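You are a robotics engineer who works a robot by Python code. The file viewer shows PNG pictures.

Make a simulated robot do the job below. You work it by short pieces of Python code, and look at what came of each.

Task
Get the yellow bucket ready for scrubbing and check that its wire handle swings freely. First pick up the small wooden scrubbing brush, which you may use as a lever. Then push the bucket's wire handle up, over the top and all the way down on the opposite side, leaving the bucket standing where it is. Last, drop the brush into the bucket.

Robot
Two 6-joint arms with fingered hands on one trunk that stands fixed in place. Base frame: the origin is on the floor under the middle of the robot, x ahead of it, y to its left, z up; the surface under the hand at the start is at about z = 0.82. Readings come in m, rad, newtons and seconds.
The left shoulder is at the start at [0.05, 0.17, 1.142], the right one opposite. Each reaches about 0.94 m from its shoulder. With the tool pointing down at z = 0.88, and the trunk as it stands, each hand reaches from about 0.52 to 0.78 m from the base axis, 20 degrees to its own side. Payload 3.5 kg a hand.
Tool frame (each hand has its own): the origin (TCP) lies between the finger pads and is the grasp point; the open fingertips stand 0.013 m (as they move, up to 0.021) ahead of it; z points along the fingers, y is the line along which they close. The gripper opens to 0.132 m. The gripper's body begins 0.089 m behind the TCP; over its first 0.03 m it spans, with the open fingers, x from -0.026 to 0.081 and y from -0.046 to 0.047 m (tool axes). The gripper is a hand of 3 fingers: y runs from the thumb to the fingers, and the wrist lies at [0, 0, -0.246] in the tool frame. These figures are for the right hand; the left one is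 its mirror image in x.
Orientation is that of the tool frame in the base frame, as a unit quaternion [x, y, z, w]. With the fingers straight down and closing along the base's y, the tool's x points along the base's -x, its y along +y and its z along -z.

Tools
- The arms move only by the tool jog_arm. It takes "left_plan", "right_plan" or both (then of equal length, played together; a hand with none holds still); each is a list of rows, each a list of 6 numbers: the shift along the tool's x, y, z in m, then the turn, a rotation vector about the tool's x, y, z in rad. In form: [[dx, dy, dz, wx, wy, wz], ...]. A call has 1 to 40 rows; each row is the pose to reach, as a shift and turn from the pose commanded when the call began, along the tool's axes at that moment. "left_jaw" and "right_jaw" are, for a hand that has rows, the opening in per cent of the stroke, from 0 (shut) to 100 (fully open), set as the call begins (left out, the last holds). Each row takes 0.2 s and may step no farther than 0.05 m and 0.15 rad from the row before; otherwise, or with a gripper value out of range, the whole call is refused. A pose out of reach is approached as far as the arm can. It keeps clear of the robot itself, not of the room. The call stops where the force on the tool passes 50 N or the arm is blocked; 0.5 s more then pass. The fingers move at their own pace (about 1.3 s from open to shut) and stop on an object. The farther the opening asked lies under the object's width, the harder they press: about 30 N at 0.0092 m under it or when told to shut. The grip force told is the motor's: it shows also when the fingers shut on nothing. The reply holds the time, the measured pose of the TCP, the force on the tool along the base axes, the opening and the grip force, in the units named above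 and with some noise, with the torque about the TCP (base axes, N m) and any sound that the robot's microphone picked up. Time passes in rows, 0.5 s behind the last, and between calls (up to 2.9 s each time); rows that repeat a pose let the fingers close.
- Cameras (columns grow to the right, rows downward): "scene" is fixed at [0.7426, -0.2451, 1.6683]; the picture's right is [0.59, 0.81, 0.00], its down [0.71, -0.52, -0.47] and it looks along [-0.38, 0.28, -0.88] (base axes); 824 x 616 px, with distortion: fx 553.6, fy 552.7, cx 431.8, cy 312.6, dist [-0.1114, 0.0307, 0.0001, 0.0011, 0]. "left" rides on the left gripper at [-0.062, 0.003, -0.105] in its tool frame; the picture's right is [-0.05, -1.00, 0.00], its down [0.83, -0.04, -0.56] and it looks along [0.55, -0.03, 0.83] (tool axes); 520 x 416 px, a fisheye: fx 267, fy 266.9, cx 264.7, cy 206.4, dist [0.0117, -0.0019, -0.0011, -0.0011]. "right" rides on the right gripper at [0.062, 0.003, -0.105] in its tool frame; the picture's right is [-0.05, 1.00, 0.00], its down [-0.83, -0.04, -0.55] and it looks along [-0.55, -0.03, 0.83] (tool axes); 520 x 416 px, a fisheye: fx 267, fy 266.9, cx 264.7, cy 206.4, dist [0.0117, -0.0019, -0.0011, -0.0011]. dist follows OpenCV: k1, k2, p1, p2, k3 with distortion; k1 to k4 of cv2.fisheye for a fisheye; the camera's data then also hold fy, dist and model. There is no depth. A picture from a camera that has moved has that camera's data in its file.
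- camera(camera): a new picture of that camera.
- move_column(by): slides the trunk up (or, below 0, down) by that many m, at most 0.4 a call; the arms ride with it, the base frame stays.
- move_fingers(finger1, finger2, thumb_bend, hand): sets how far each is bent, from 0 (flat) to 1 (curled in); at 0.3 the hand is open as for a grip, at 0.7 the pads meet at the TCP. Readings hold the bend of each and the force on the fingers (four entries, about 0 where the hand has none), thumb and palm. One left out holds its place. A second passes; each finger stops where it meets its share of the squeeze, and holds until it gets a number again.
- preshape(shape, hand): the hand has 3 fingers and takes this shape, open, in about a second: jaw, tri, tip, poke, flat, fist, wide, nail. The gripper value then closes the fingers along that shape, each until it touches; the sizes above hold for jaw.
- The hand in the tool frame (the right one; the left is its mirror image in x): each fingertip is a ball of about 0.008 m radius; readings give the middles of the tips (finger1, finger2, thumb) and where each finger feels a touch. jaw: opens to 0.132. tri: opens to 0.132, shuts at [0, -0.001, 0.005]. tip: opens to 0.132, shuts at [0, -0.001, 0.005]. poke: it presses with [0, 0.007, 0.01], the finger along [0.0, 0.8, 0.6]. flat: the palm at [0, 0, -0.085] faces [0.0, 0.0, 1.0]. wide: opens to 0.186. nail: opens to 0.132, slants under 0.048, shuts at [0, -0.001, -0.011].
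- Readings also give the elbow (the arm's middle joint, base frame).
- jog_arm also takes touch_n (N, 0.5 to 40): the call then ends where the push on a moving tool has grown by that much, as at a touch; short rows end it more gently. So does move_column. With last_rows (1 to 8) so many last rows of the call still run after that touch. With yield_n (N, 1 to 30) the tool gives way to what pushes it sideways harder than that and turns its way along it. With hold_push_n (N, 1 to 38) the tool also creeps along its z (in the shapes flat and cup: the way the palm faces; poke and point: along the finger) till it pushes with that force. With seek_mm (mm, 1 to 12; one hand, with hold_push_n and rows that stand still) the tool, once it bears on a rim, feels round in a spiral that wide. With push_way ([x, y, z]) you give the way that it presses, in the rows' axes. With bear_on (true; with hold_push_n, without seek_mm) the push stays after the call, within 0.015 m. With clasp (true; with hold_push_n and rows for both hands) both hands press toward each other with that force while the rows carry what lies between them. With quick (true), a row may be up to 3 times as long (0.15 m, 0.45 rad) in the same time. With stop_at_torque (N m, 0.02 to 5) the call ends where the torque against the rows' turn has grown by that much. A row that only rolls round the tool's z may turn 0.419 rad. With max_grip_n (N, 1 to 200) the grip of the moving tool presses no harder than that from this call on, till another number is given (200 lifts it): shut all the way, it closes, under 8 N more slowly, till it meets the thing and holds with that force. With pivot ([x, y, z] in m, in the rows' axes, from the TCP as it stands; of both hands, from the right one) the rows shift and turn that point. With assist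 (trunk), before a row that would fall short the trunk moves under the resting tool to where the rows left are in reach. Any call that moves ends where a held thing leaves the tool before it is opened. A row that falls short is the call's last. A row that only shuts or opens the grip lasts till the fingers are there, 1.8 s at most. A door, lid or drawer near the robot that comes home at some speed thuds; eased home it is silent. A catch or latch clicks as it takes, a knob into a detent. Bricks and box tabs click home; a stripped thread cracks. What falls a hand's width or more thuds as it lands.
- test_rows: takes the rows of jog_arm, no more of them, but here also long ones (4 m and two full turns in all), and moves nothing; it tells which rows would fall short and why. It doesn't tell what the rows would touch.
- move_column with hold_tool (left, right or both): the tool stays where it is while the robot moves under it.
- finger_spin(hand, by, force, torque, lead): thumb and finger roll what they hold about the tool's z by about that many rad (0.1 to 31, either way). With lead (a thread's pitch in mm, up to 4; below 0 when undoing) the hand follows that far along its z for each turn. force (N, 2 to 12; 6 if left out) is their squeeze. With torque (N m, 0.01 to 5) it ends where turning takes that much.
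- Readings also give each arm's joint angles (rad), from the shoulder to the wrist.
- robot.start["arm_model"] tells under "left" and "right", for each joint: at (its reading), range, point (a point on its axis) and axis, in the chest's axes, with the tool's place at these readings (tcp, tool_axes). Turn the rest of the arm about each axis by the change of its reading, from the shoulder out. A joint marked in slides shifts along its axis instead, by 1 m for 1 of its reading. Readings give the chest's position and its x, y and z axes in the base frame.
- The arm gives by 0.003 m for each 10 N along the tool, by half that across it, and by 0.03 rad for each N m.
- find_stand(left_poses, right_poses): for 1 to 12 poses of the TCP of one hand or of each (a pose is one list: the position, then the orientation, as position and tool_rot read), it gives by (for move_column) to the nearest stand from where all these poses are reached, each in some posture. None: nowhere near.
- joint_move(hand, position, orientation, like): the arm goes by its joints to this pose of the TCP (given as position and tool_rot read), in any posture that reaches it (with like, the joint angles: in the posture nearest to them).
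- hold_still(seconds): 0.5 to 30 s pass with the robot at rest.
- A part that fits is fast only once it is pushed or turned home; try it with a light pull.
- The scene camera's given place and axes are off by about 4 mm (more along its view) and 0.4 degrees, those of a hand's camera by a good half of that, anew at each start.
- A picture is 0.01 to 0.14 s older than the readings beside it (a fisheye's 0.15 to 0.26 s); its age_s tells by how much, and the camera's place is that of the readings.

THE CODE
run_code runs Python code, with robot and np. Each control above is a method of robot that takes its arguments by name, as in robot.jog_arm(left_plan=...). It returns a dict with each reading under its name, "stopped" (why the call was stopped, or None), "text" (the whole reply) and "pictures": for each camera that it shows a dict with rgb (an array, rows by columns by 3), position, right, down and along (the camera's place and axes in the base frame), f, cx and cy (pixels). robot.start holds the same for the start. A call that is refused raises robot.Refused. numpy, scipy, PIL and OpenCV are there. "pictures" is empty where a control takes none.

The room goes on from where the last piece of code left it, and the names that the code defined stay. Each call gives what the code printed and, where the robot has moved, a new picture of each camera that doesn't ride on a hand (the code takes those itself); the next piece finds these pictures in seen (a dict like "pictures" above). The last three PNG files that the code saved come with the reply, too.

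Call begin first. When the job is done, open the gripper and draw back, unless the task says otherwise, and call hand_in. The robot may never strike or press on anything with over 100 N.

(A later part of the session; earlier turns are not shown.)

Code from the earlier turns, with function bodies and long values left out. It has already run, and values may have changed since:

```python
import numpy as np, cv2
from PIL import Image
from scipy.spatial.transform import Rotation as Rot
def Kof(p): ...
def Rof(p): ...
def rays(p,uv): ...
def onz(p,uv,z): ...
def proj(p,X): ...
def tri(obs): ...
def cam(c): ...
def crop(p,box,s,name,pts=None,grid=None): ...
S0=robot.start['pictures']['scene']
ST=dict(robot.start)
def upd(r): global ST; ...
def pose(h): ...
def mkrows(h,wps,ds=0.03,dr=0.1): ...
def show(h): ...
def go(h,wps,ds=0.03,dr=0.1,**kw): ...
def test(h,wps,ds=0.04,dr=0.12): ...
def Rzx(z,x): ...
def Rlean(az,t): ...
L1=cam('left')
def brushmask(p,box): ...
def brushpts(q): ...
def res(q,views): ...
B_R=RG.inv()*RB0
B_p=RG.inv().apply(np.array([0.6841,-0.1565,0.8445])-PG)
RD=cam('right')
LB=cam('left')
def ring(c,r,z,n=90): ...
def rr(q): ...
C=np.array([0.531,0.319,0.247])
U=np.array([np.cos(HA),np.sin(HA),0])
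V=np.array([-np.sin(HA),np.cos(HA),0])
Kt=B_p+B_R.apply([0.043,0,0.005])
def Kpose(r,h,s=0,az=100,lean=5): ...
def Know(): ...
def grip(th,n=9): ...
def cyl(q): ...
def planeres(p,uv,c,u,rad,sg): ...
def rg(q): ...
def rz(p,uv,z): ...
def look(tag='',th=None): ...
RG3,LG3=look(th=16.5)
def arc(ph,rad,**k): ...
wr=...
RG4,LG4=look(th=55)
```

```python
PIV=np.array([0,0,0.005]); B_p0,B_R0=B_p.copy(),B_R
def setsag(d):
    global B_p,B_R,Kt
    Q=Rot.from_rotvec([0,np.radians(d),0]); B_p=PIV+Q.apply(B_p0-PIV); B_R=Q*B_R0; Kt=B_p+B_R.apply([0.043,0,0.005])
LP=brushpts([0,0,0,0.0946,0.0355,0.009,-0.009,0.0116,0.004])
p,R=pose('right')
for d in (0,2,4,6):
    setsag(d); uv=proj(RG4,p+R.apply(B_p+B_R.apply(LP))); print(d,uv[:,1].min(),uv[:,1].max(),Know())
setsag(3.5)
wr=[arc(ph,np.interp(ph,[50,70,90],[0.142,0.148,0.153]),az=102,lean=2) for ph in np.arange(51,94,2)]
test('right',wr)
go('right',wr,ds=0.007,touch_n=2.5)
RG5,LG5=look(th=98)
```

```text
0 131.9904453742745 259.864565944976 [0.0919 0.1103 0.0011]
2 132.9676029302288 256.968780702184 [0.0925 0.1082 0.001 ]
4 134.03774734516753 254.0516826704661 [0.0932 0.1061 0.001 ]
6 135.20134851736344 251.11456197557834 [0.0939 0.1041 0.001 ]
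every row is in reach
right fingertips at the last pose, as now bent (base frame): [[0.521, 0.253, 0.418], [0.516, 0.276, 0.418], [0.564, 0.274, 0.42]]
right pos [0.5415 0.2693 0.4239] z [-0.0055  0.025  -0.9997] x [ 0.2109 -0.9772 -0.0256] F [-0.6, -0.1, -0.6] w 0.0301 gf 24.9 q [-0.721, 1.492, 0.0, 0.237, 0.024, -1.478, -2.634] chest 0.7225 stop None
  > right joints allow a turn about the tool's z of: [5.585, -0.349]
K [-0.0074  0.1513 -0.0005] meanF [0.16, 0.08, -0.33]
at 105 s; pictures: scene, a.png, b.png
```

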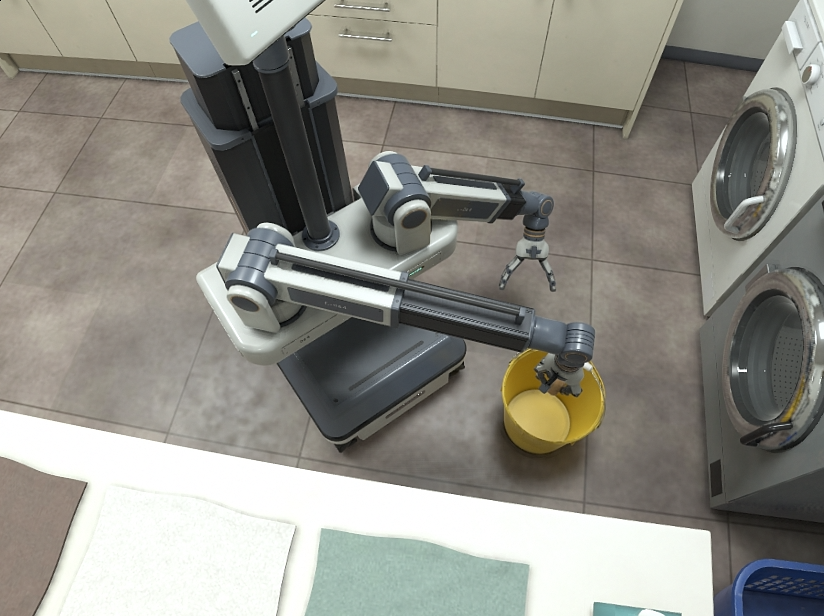

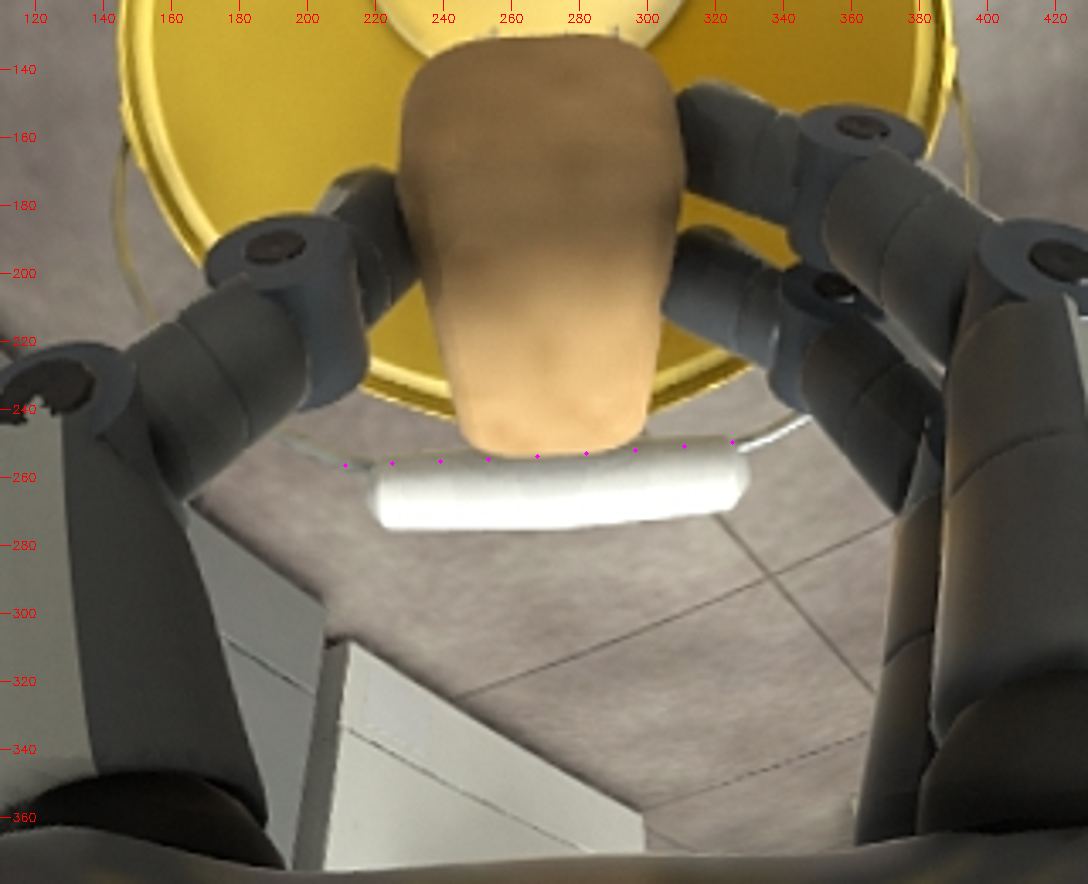

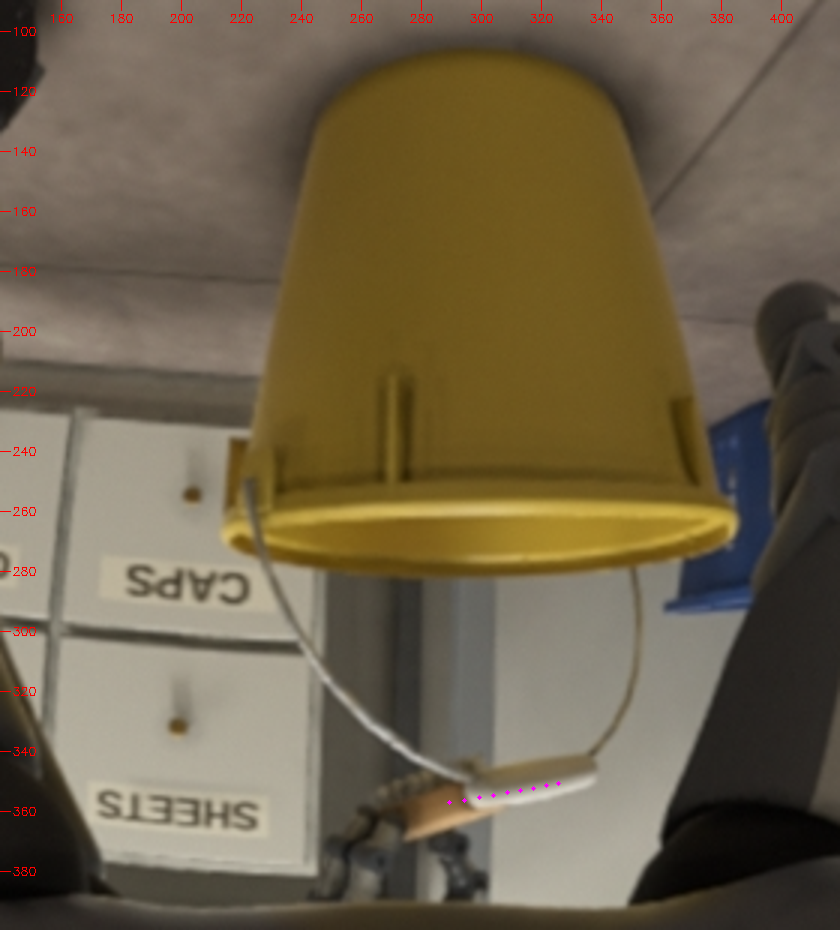

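```python
setsag(1.5)
for th in (100,103,106,109): print(th,proj(RG5,grip(th,3)).ravel(),proj(LG5,grip(th,3)).ravel())
upd(robot.hold_still(seconds=2))
RG6,LG6=look(th=105)
for z in (0.255,0.262):
  for p,uv in [(L1,[(205.5,123),(212,90),(222,150)]),(RD,[(413,88),(410,50),(385,120)]),(RG4,[(279,313),(230,303),(330,295)]),(RG3,[(294,384)])]:
    X=onz(p,uv,z)-C; print(z,np.c_[X@V,X@U].ravel())
```

```text
100 [324.4226 253.9083 268.1412 257.9397 212.853  260.4612] [291.6888 357.0466 311.183  353.6852 328.0577 350.3559]
103 [323.407  259.4731 268.874  263.3878 215.2351 265.7444] [295.4969 356.7294 314.9658 353.2527 331.7586 349.8351]
106 [322.3664 264.2343 269.546  268.0292 217.53   270.2501] [299.3737 356.1042 318.8008 352.5309 335.497  349.0435]
109 [321.3141 268.2396 270.1589 271.9138 219.7278 274.0238] [303.3071 355.1591 322.6751 351.5107 339.2599 347.9741]
K [-0.0081  0.1533 -0.0005] meanF [0.0, -0.07, -1.26]
0.255 [ 0.1479  0.011   0.1202  0.0677  0.1316 -0.0479]
0.255 [ 0.1494 -0.0122  0.1242 -0.0658  0.1333  0.0507]
0.255 [ 0.1532  0.0009  0.1181  0.073   0.1137 -0.0768]
0.255 [0.3124 0.0121]
0.262 [ 0.1459  0.0126  0.1186  0.0685  0.1299 -0.0454]
0.262 [ 0.1439 -0.0186  0.1195 -0.0705  0.1283  0.0422]
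0.262 [ 0.1417  0.0006  0.1076  0.0705  0.1034 -0.0747]
0.262 [0.2827 0.0105]
at 108 s; pictures: scene, a.png, b.png
```

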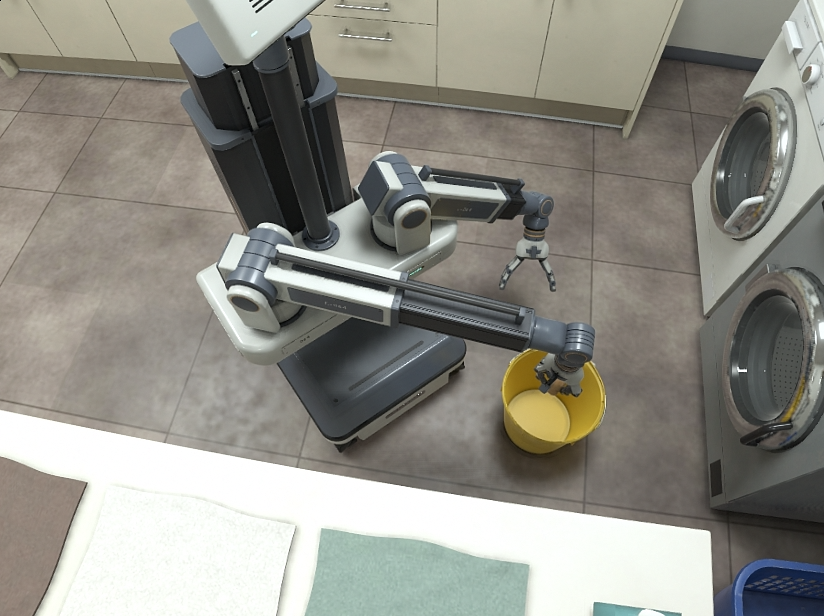

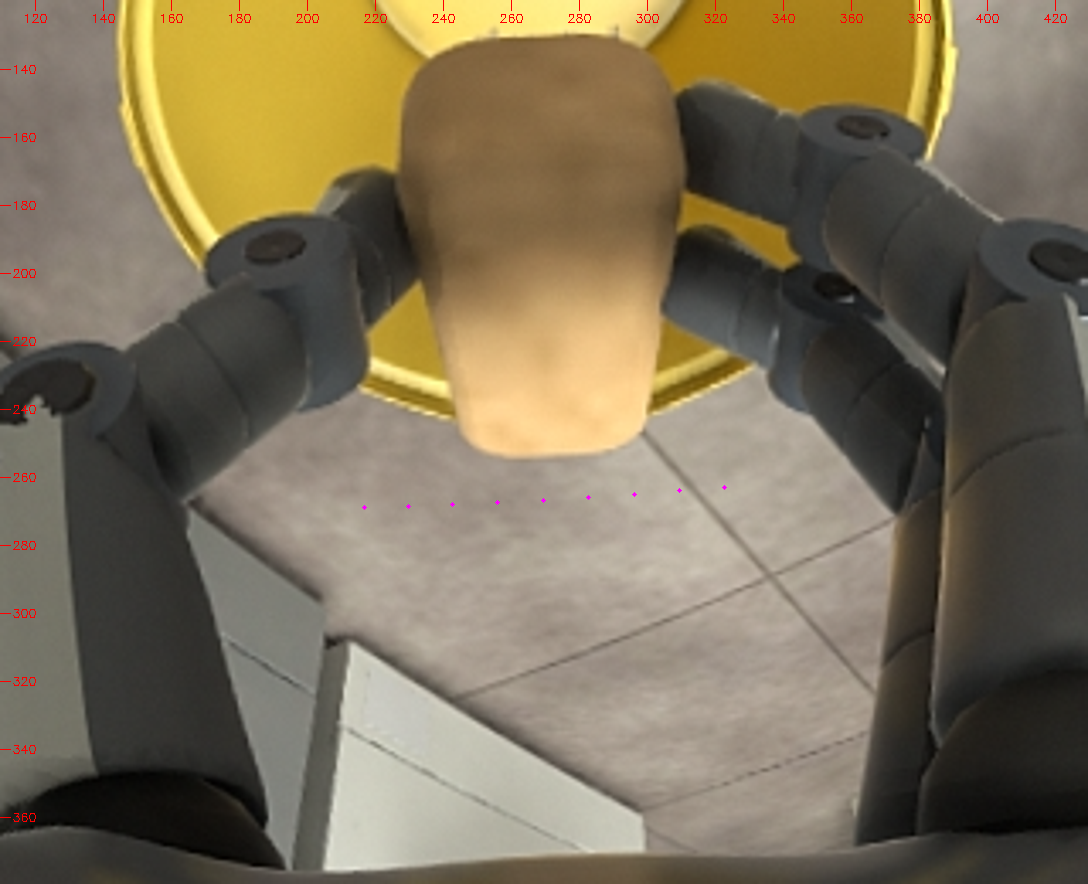

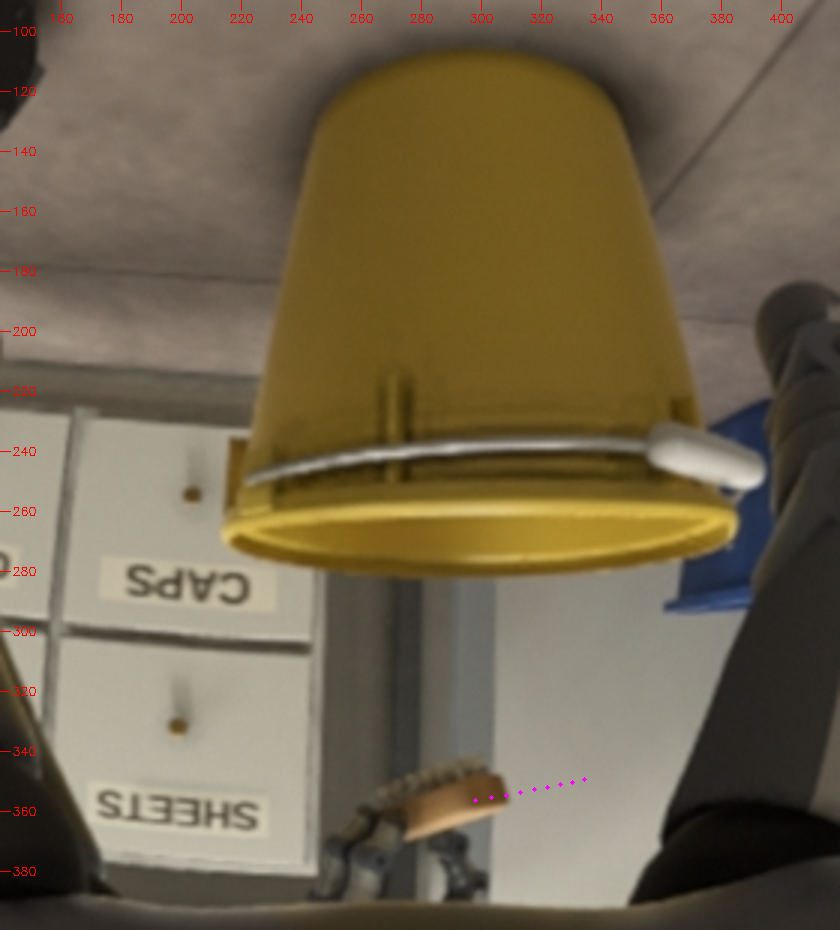

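```python
for th in (178,181,184.3,187,190): print(th,proj(LG6,grip(th,3)).ravel())
crop(LG6,(200,200,410,300),5,'a.png',pts=proj(LG6,grip(184.3)),grid=10)
d=np.abs(LG6['rgb'].astype(int)-LB['rgb'].astype(int)).sum(2)
Image.fromarray(np.clip(d*2,0,255).astype(np.uint8)).resize((1040,832)).save('b.png')
print(ST['text'])
```

```text
178 [364.9765 247.7506 380.8801 251.9056 393.9179 255.2837]
181 [364.5512 241.3737 380.433  246.0861 393.4706 249.9445]
184.3 [363.7224 234.5328 379.6023 239.8277 392.6622 244.1918]
187 [362.7746 229.1011 378.6685 234.8445 391.7626 239.6015]
190 [361.4511 223.2694 377.3748 229.4778 390.5219 234.646 ]
t: 108.2
left_position: [0.2395, 0.4733, 0.2691]
left_tool_rot: [0.896, -0.327, 0.282, 0.103]
left_wrist_force: [0.1, 0.4, 0.8]
left_mean force: [-0.42, -0.32, 0.0]
left_ft_torque: [0.0, -0.03, 0.03]
left_width: 0.1319
left_gripper_force: 0.0
left_shape: jaw
left_bend: [0.3, 0.3, 0.3]
left_finger forces: [0.0, 0.0, 0.0, 0.0, 0.0, 0.0]
left_fingertips: [[-0.0124, 0.0741, 0.0044], [0.0117, 0.0742, 0.005], [0.0002, -0.0752, 0.0037]]
left_joint angles: [1.367, 1.012, 0.0, 0.052, 0.539, -1.365, 2.436]
left_elbow: [0.1126, 0.479, 0.5266]
right_position: [0.5411, 0.269, 0.4234]
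right_tool_rot: [0.778, -0.628, -0.01, -0.008]
right_wrist_force: [0.3, -0.4, -0.3]
right_mean force: [0.0, -0.07, -1.26]
right_ft_torque: [-0.01, 0.0, 0.03]
right_width: 0.0301
right_gripper_force: 25.2
right_shape: jaw
right_bend: [0.61, 0.61, 0.6]
right_finger forces: [10.5, 13.0, 0.0, 0.0, 23.6, 0.0]
right_fingertips: [[0.0117, 0.0224, 0.0048], [-0.011, 0.0234, 0.0042], [-0.0007, -0.0242, 0.0043]]
right_touch: [[0.0111, 0.0163, 0.0047], [-0.0114, 0.0176, 0.0051], [-0.0005, -0.0187, 0.0041]]
right_joint angles: [-0.721, 1.492, 0.0, 0.237, 0.024, -1.477, -2.635]
right_elbow: [0.4691, 0.1953, 0.6791]
trunk travel left (down, up): [-0.207, 0.503]
chest position: [-0.0008, 0.0022, 0.7225]
chest axes: [[1.0, 0.0, -0.0005], [0.0, 1.0, -0.001], [0.0005, 0.001, 1.0]]
at 108 s; pictures: a.png, b.png
```

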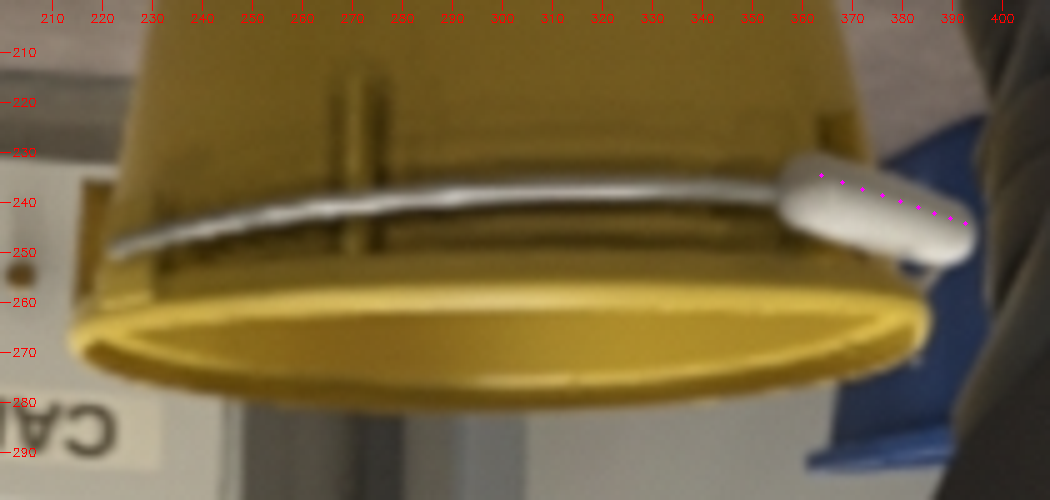

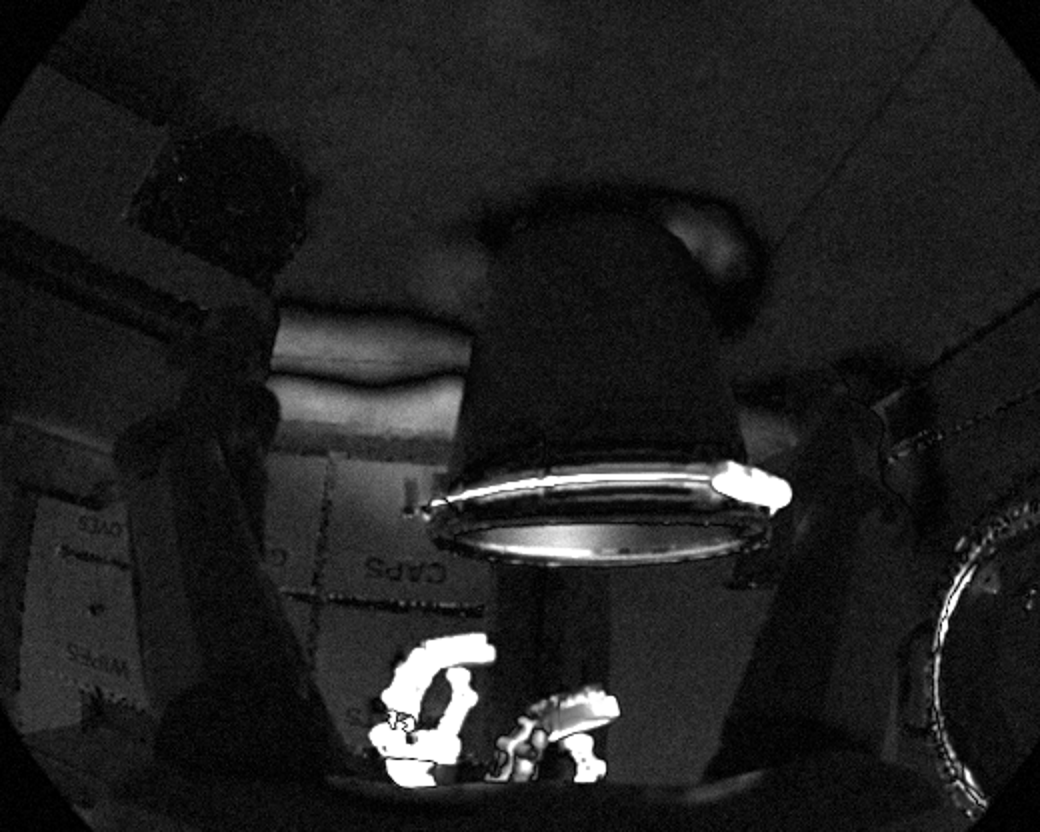

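```python
wl=[((0.21,0.58,0.36),Rlean(135,-15)),((0.24,0.66,0.58),Rlean(130,0))]
test('left',wl); go('left',wl)
RD_=Rlean(48,8); PD=np.array([0.540,0.329,0.44])
test('right',[(PD,RD_)]); go('right',[(PD,RD_)],dr=0.08)
upd(robot.move_column(by=-0.10)); show('right'); upd(robot.hold_still(seconds=0.5))
RH1=cam('right'); crop(RH1,(0,0,520,416),2,'a.png',pts=proj(RH1,ring(C,0.13,0.26)))
```

```text
every row is in reach
left fingertips at the last pose, as now bent (base frame): [[0.175, 0.619, 0.576], [0.191, 0.601, 0.576], [0.297, 0.706, 0.577]]
left pos [0.2391 0.6561 0.5824] z [ 0.001  -0.0027 -1.    ] x [ 0.6455 -0.7638  0.0027] F [0.9, 0.4, -0.5] w 0.1319 gf 0.1 q [1.199, 1.772, 0.0, 0.112, 0.002, -1.773, 2.644] chest 0.7224 stop None
  > left joints allow a turn about the tool's z of: [5.585, -0.349]
every row is in reach
right fingertips at the last pose, as now bent (base frame): [[0.515, 0.335, 0.433], [0.531, 0.353, 0.437], [0.558, 0.313, 0.436]]
right pos [0.5399 0.3287 0.4403] z [ 0.0968  0.1064 -0.9896] x [-0.6629 -0.7347 -0.1439] F [-0.2, -0.2, -0.2] w 0.0301 gf 24.9 q [-0.792, 1.513, 0.0, 0.243, 0.005, -1.367, -1.616] chest 0.7225 stop None
  > right joints allow a turn about the tool's z of: [4.538, -1.396]
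right pos [0.5394 0.3281 0.3405] z [ 0.0967  0.1064 -0.9896] x [-0.6616 -0.7359 -0.1438] F [-0.3, 0.8, -0.9] w 0.0306 gf 24.7 q [-0.792, 1.515, 0.0, 0.243, 0.005, -1.368, -1.616] chest 0.6221 stop None
at 116 s; pictures: scene, a.png
```

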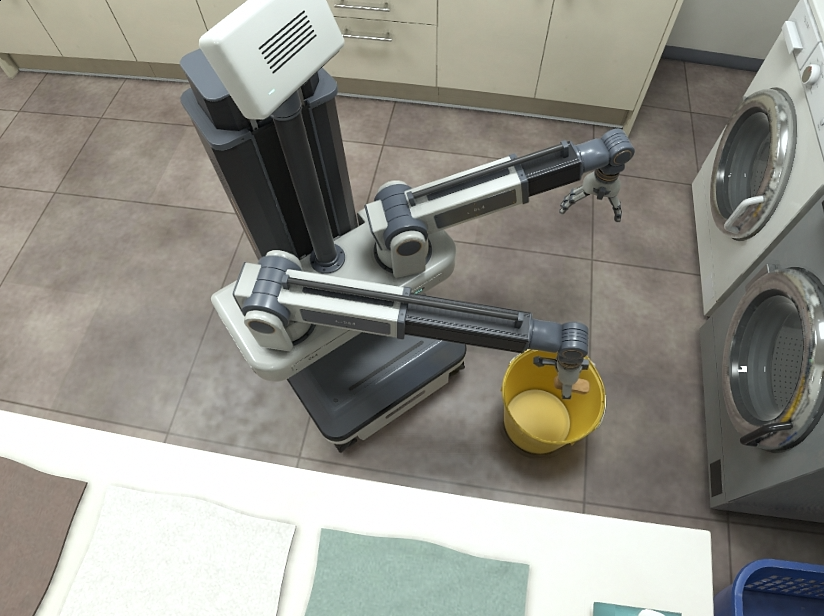

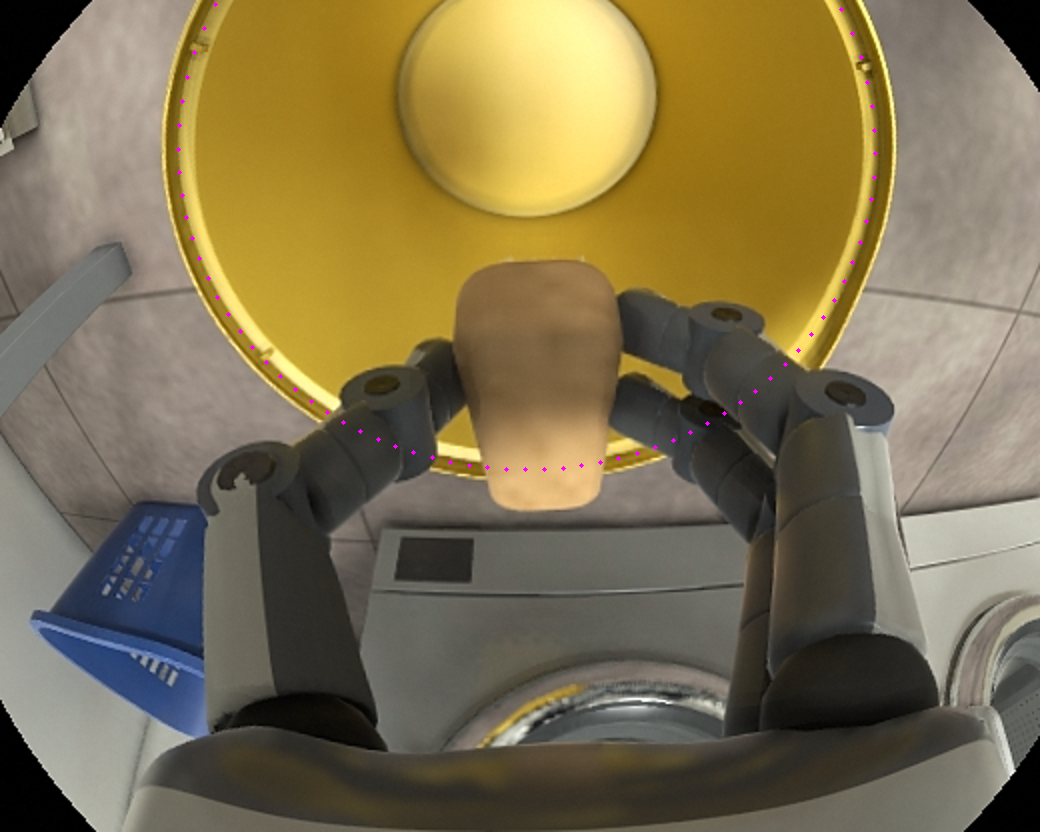

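```python
upd(robot.move_column(by=-0.04))
wr=[((0.532,0.320,0.28),RD_),((0.532,0.320,0.18),RD_)]
test('right',wr); go('right',wr,ds=0.01,touch_n=3); upd(robot.hold_still(seconds=0.5))
RH2=cam('right'); crop(RH2,(0,0,520,416),2,'a.png')
LH2=cam('left'); crop(LH2,(100,60,420,380),3,'b.png')
```

```text
every row is in reach
right fingertips at the last pose, as now bent (base frame): [[0.507, 0.327, 0.172], [0.523, 0.344, 0.176], [0.55, 0.304, 0.175]]
right pos [0.5313 0.3206 0.1787] z [ 0.0919  0.0978 -0.991 ] x [-0.6624 -0.737  -0.1342] F [-0.4, -0.5, -0.7] w 0.0308 gf 25.2 q [-0.792, 1.33, 0.0, 0.253, 0.003, -1.196, -1.618] chest 0.5854 stop None
  > right joints allow a turn about the tool's z of: [4.538, -1.396]
at 123 s; pictures: scene, a.png, b.png
```

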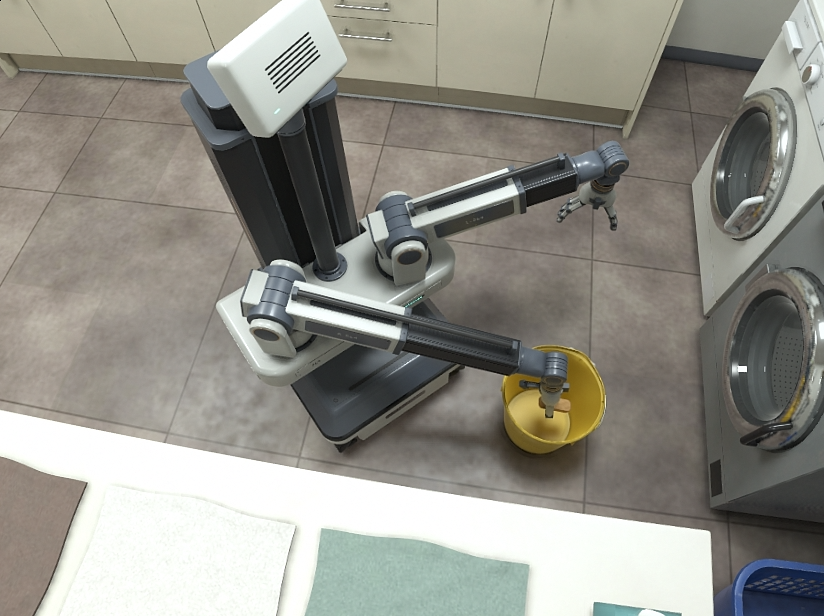

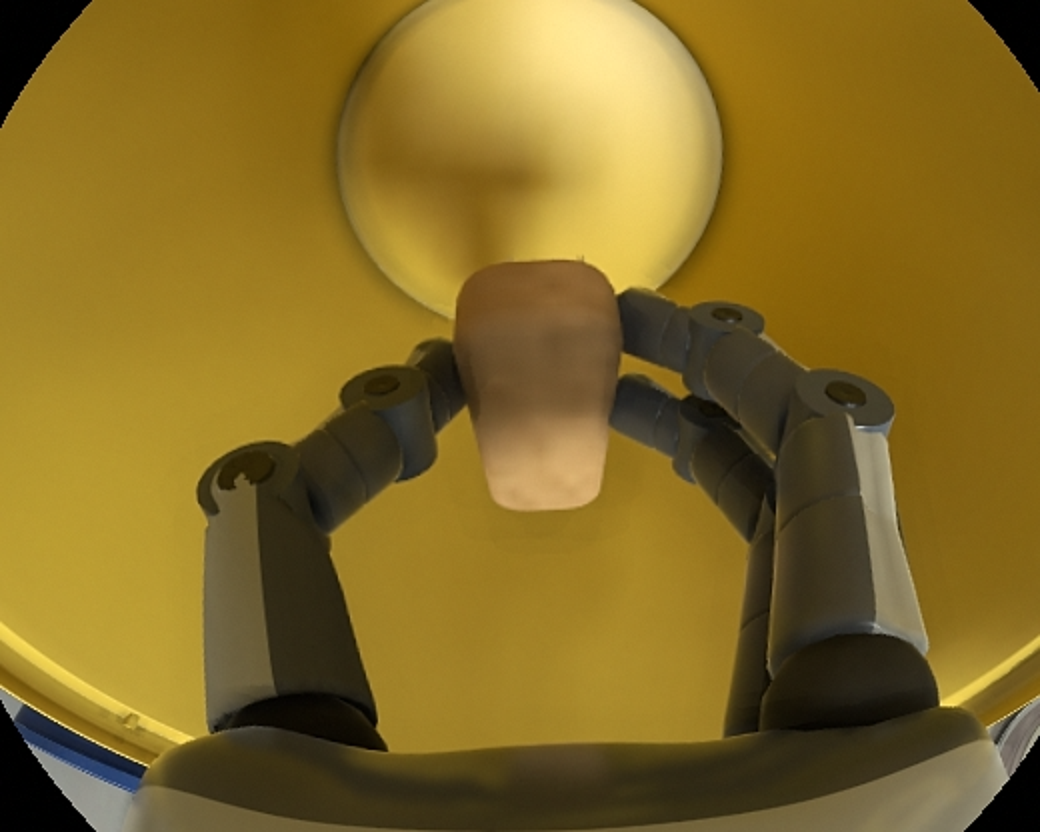

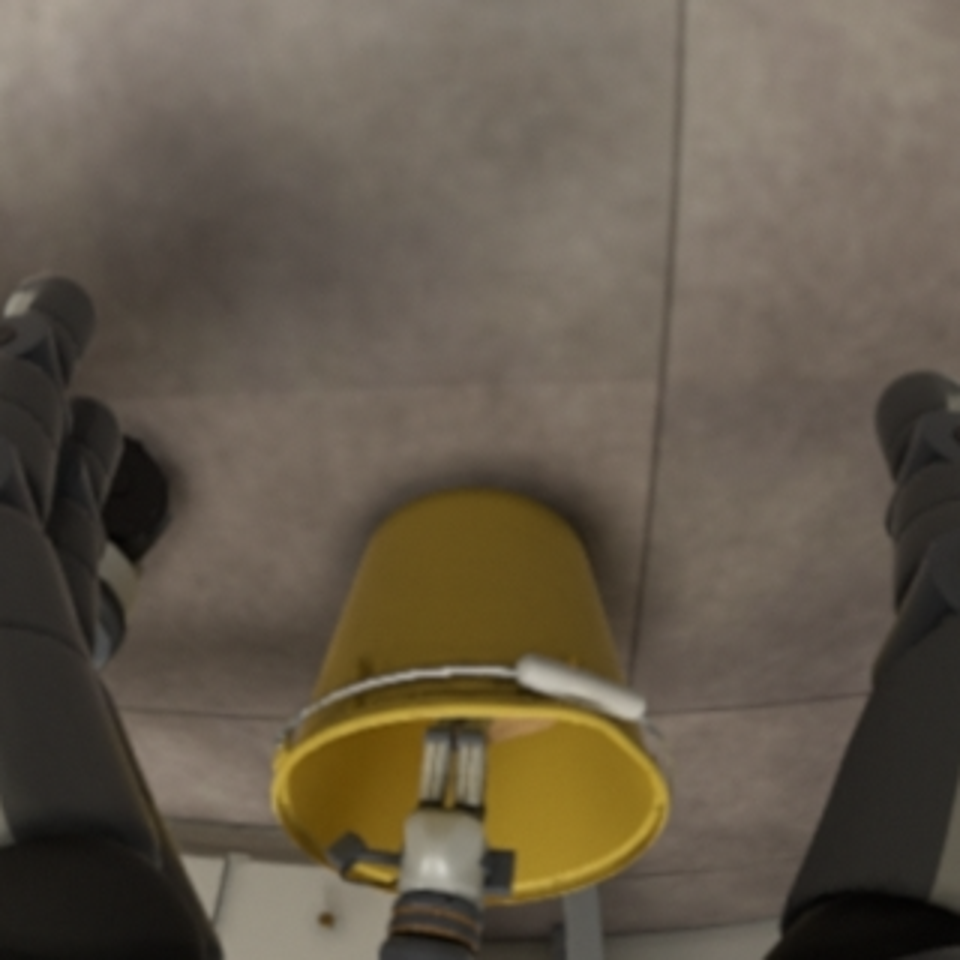

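```python
r=upd(robot.jog_arm(right_plan=[[0]*6]*6,right_jaw=62)); show('right')
print([l for l in r['text'].split('\n') if not l.startswith(('left_','right_','chest','trunk'))])
upd(robot.hold_still(seconds=1.0))
RH3=cam('right'); crop(RH3,(0,0,520,416),2,'a.png')
go('right',[((0.532,0.320,0.42),RD_)],ds=0.02)
upd(robot.hold_still(seconds=0.5))
RH4=cam('right'); crop(RH4,(0,0,520,416),2,'b.png')
```

```text
right pos [0.5314 0.3208 0.1785] z [ 0.0937  0.0986 -0.9907] x [-0.6622 -0.7369 -0.136 ] F [0.2, 0.1, -0.1] w 0.0803 gf 0.1 q [-0.792, 1.33, 0.0, 0.253, 0.003, -1.194, -1.618] chest 0.5854 stop None
['t: 125.5', "right joints allow a turn about the tool's z of: [4.538, -1.396]"]
right pos [0.5343 0.3179 0.4212] z [ 0.0891  0.1093 -0.99  ] x [-0.6656 -0.7329 -0.1408] F [-0.2, -0.1, -0.1] w 0.0805 gf 0.0 q [-0.784, 1.695, 0.0, 0.236, 0.014, -1.552, -1.623] chest 0.5854 stop None
  > right joints allow a turn about the tool's z of: [4.538, -1.396]
at 130 s; pictures: scene, a.png, b.png
```

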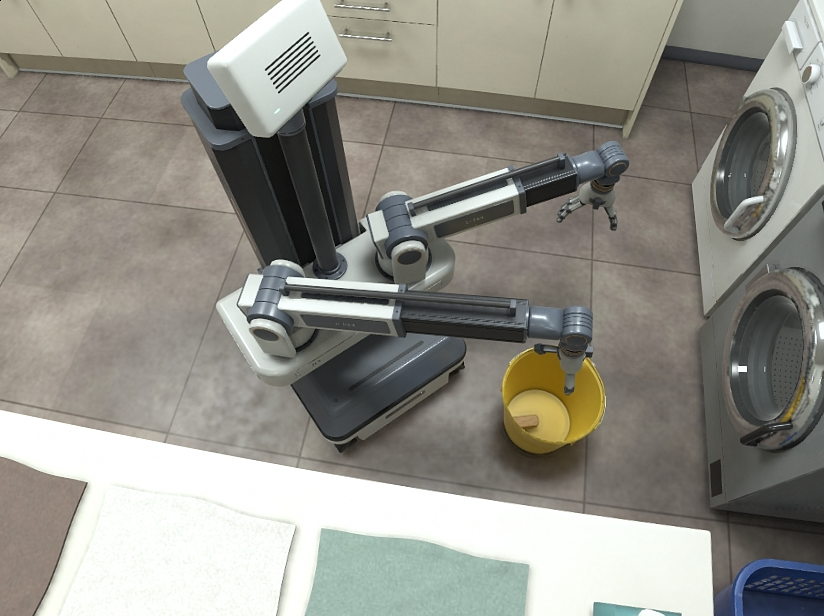

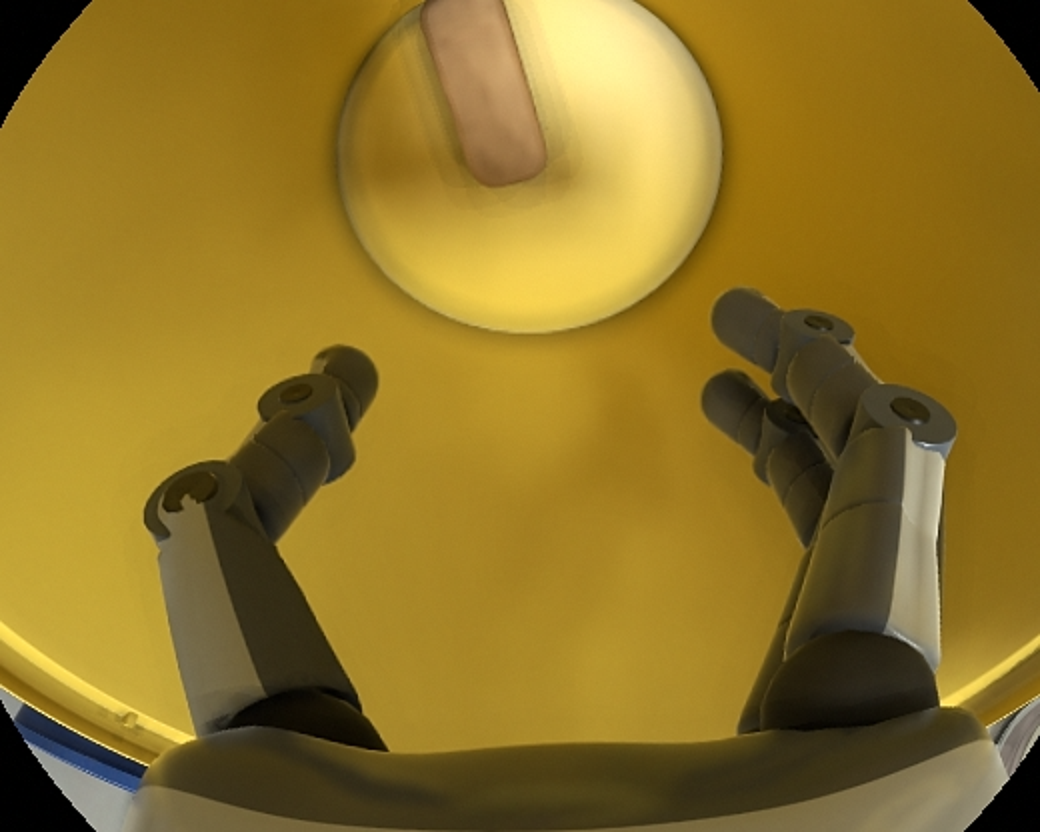

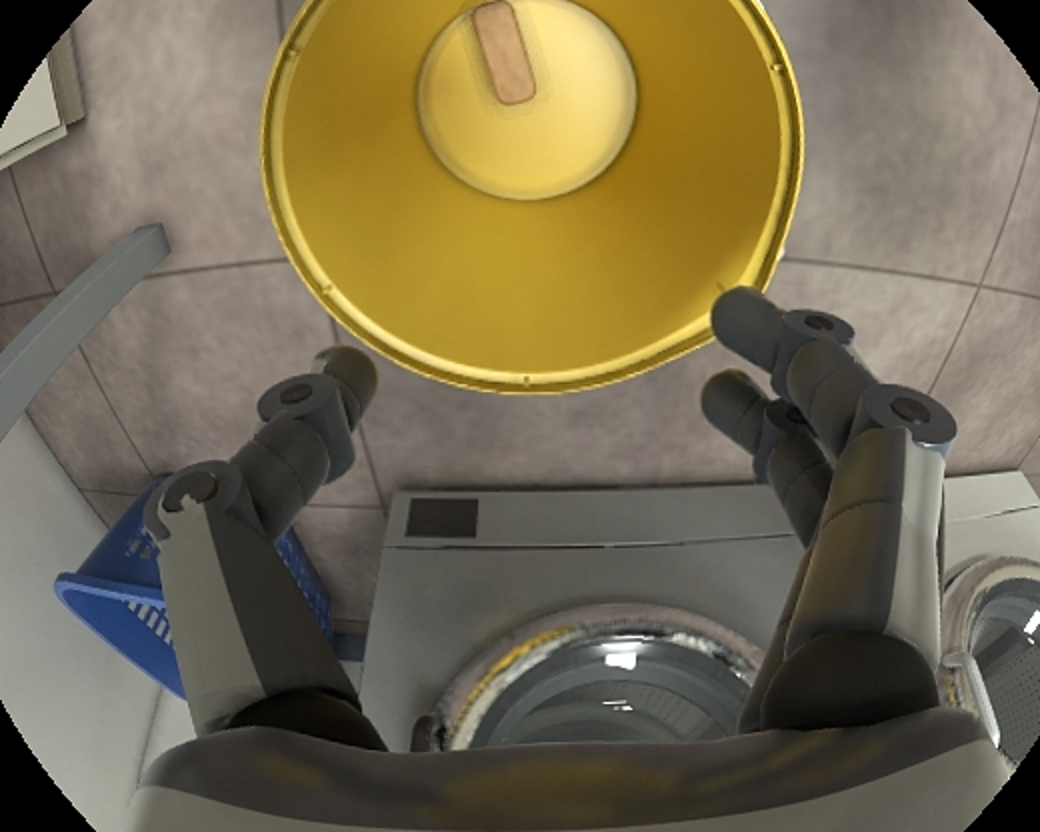

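```python
upd(robot.move_column(by=0.15)); upd(robot.hold_still(seconds=0.5))
LF=cam('left'); crop(LF,(130,130,400,400),3.5,'b.png',pts=proj(LF,grip(183.5)))
upd(robot.move_column(by=0.35))
wr=[((0.48,0.02,0.96),Rlean(20,0))]
test('right',wr); go('right',wr,right_jaw=100)
upd(robot.hold_still(seconds=1))
SF=cam('scene')
a=Image.fromarray(S0['rgb']).crop((480,325,630,475)).resize((600,600),Image.LANCZOS); b=Image.fromarray(SF['rgb']).crop((480,325,630,475)).resize((600,600),Image.LANCZOS)
Image.fromarray(np.hstack([np.array(a),np.array(b)])).save('a.png')
```

```text
every row is in reach
right fingertips at the last pose, as now bent (base frame): [[0.451, 0.061, 0.953], [0.473, 0.069, 0.954], [0.496, -0.027, 0.955]]
right pos [0.479  0.0205 0.9589] z [-0.0007  0.0039 -1.    ] x [-0.9388 -0.3445 -0.0007] F [-0.2, 0.0, 0.3] w 0.1319 gf 0.1 q [-0.414, 1.834, 0.0, 0.065, 0.005, -1.833, -1.508] chest 1.0781 stop None
  > right joints allow a turn about the tool's z of: [4.363, -1.396]
at 141 s; pictures: scene, b.png, a.png
```

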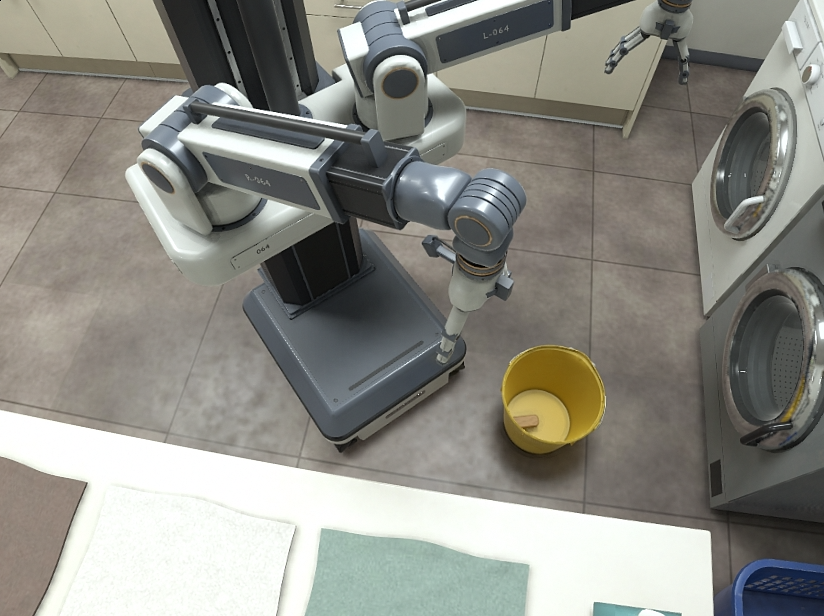

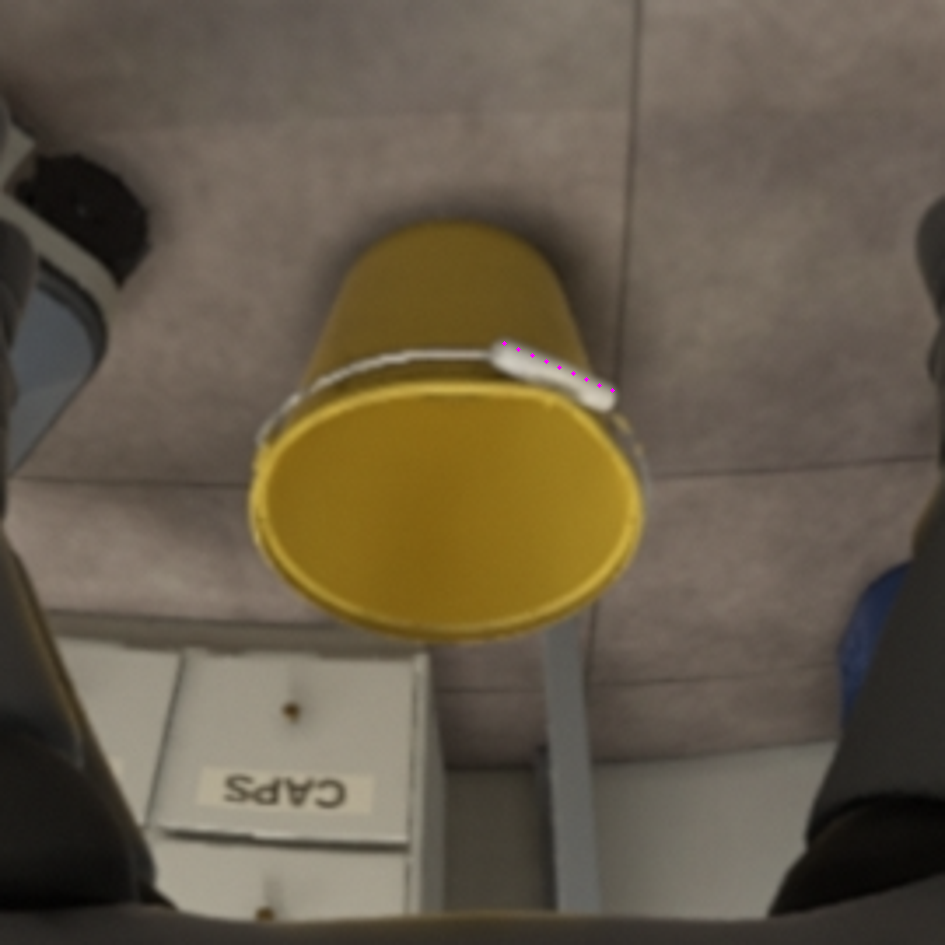

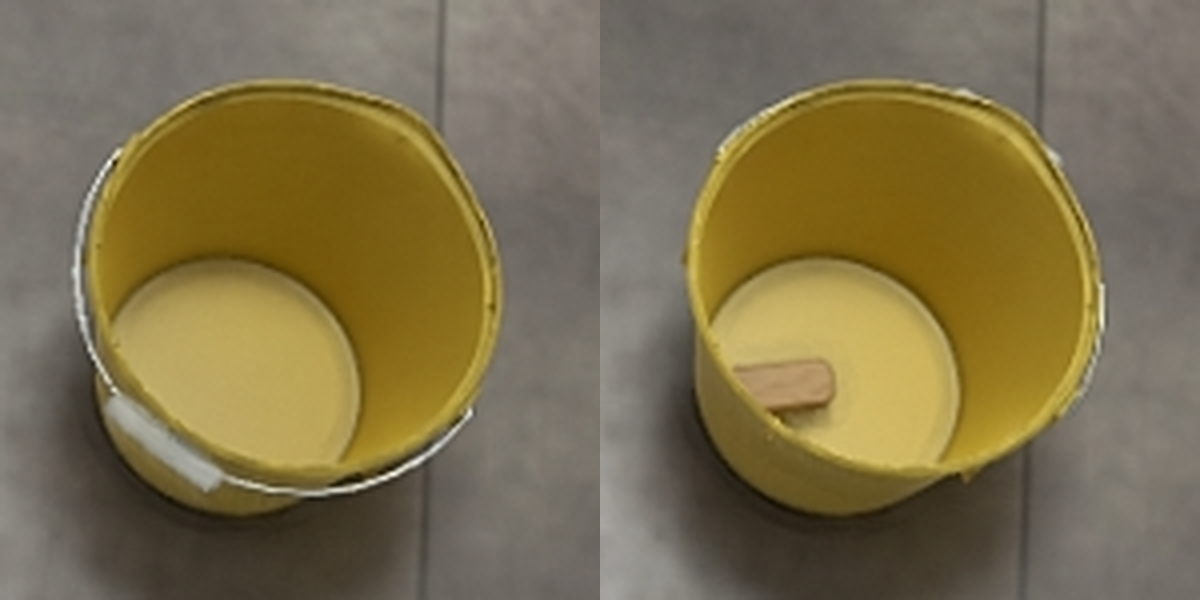

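Request:
hand_in()

```text
Handed in.
```

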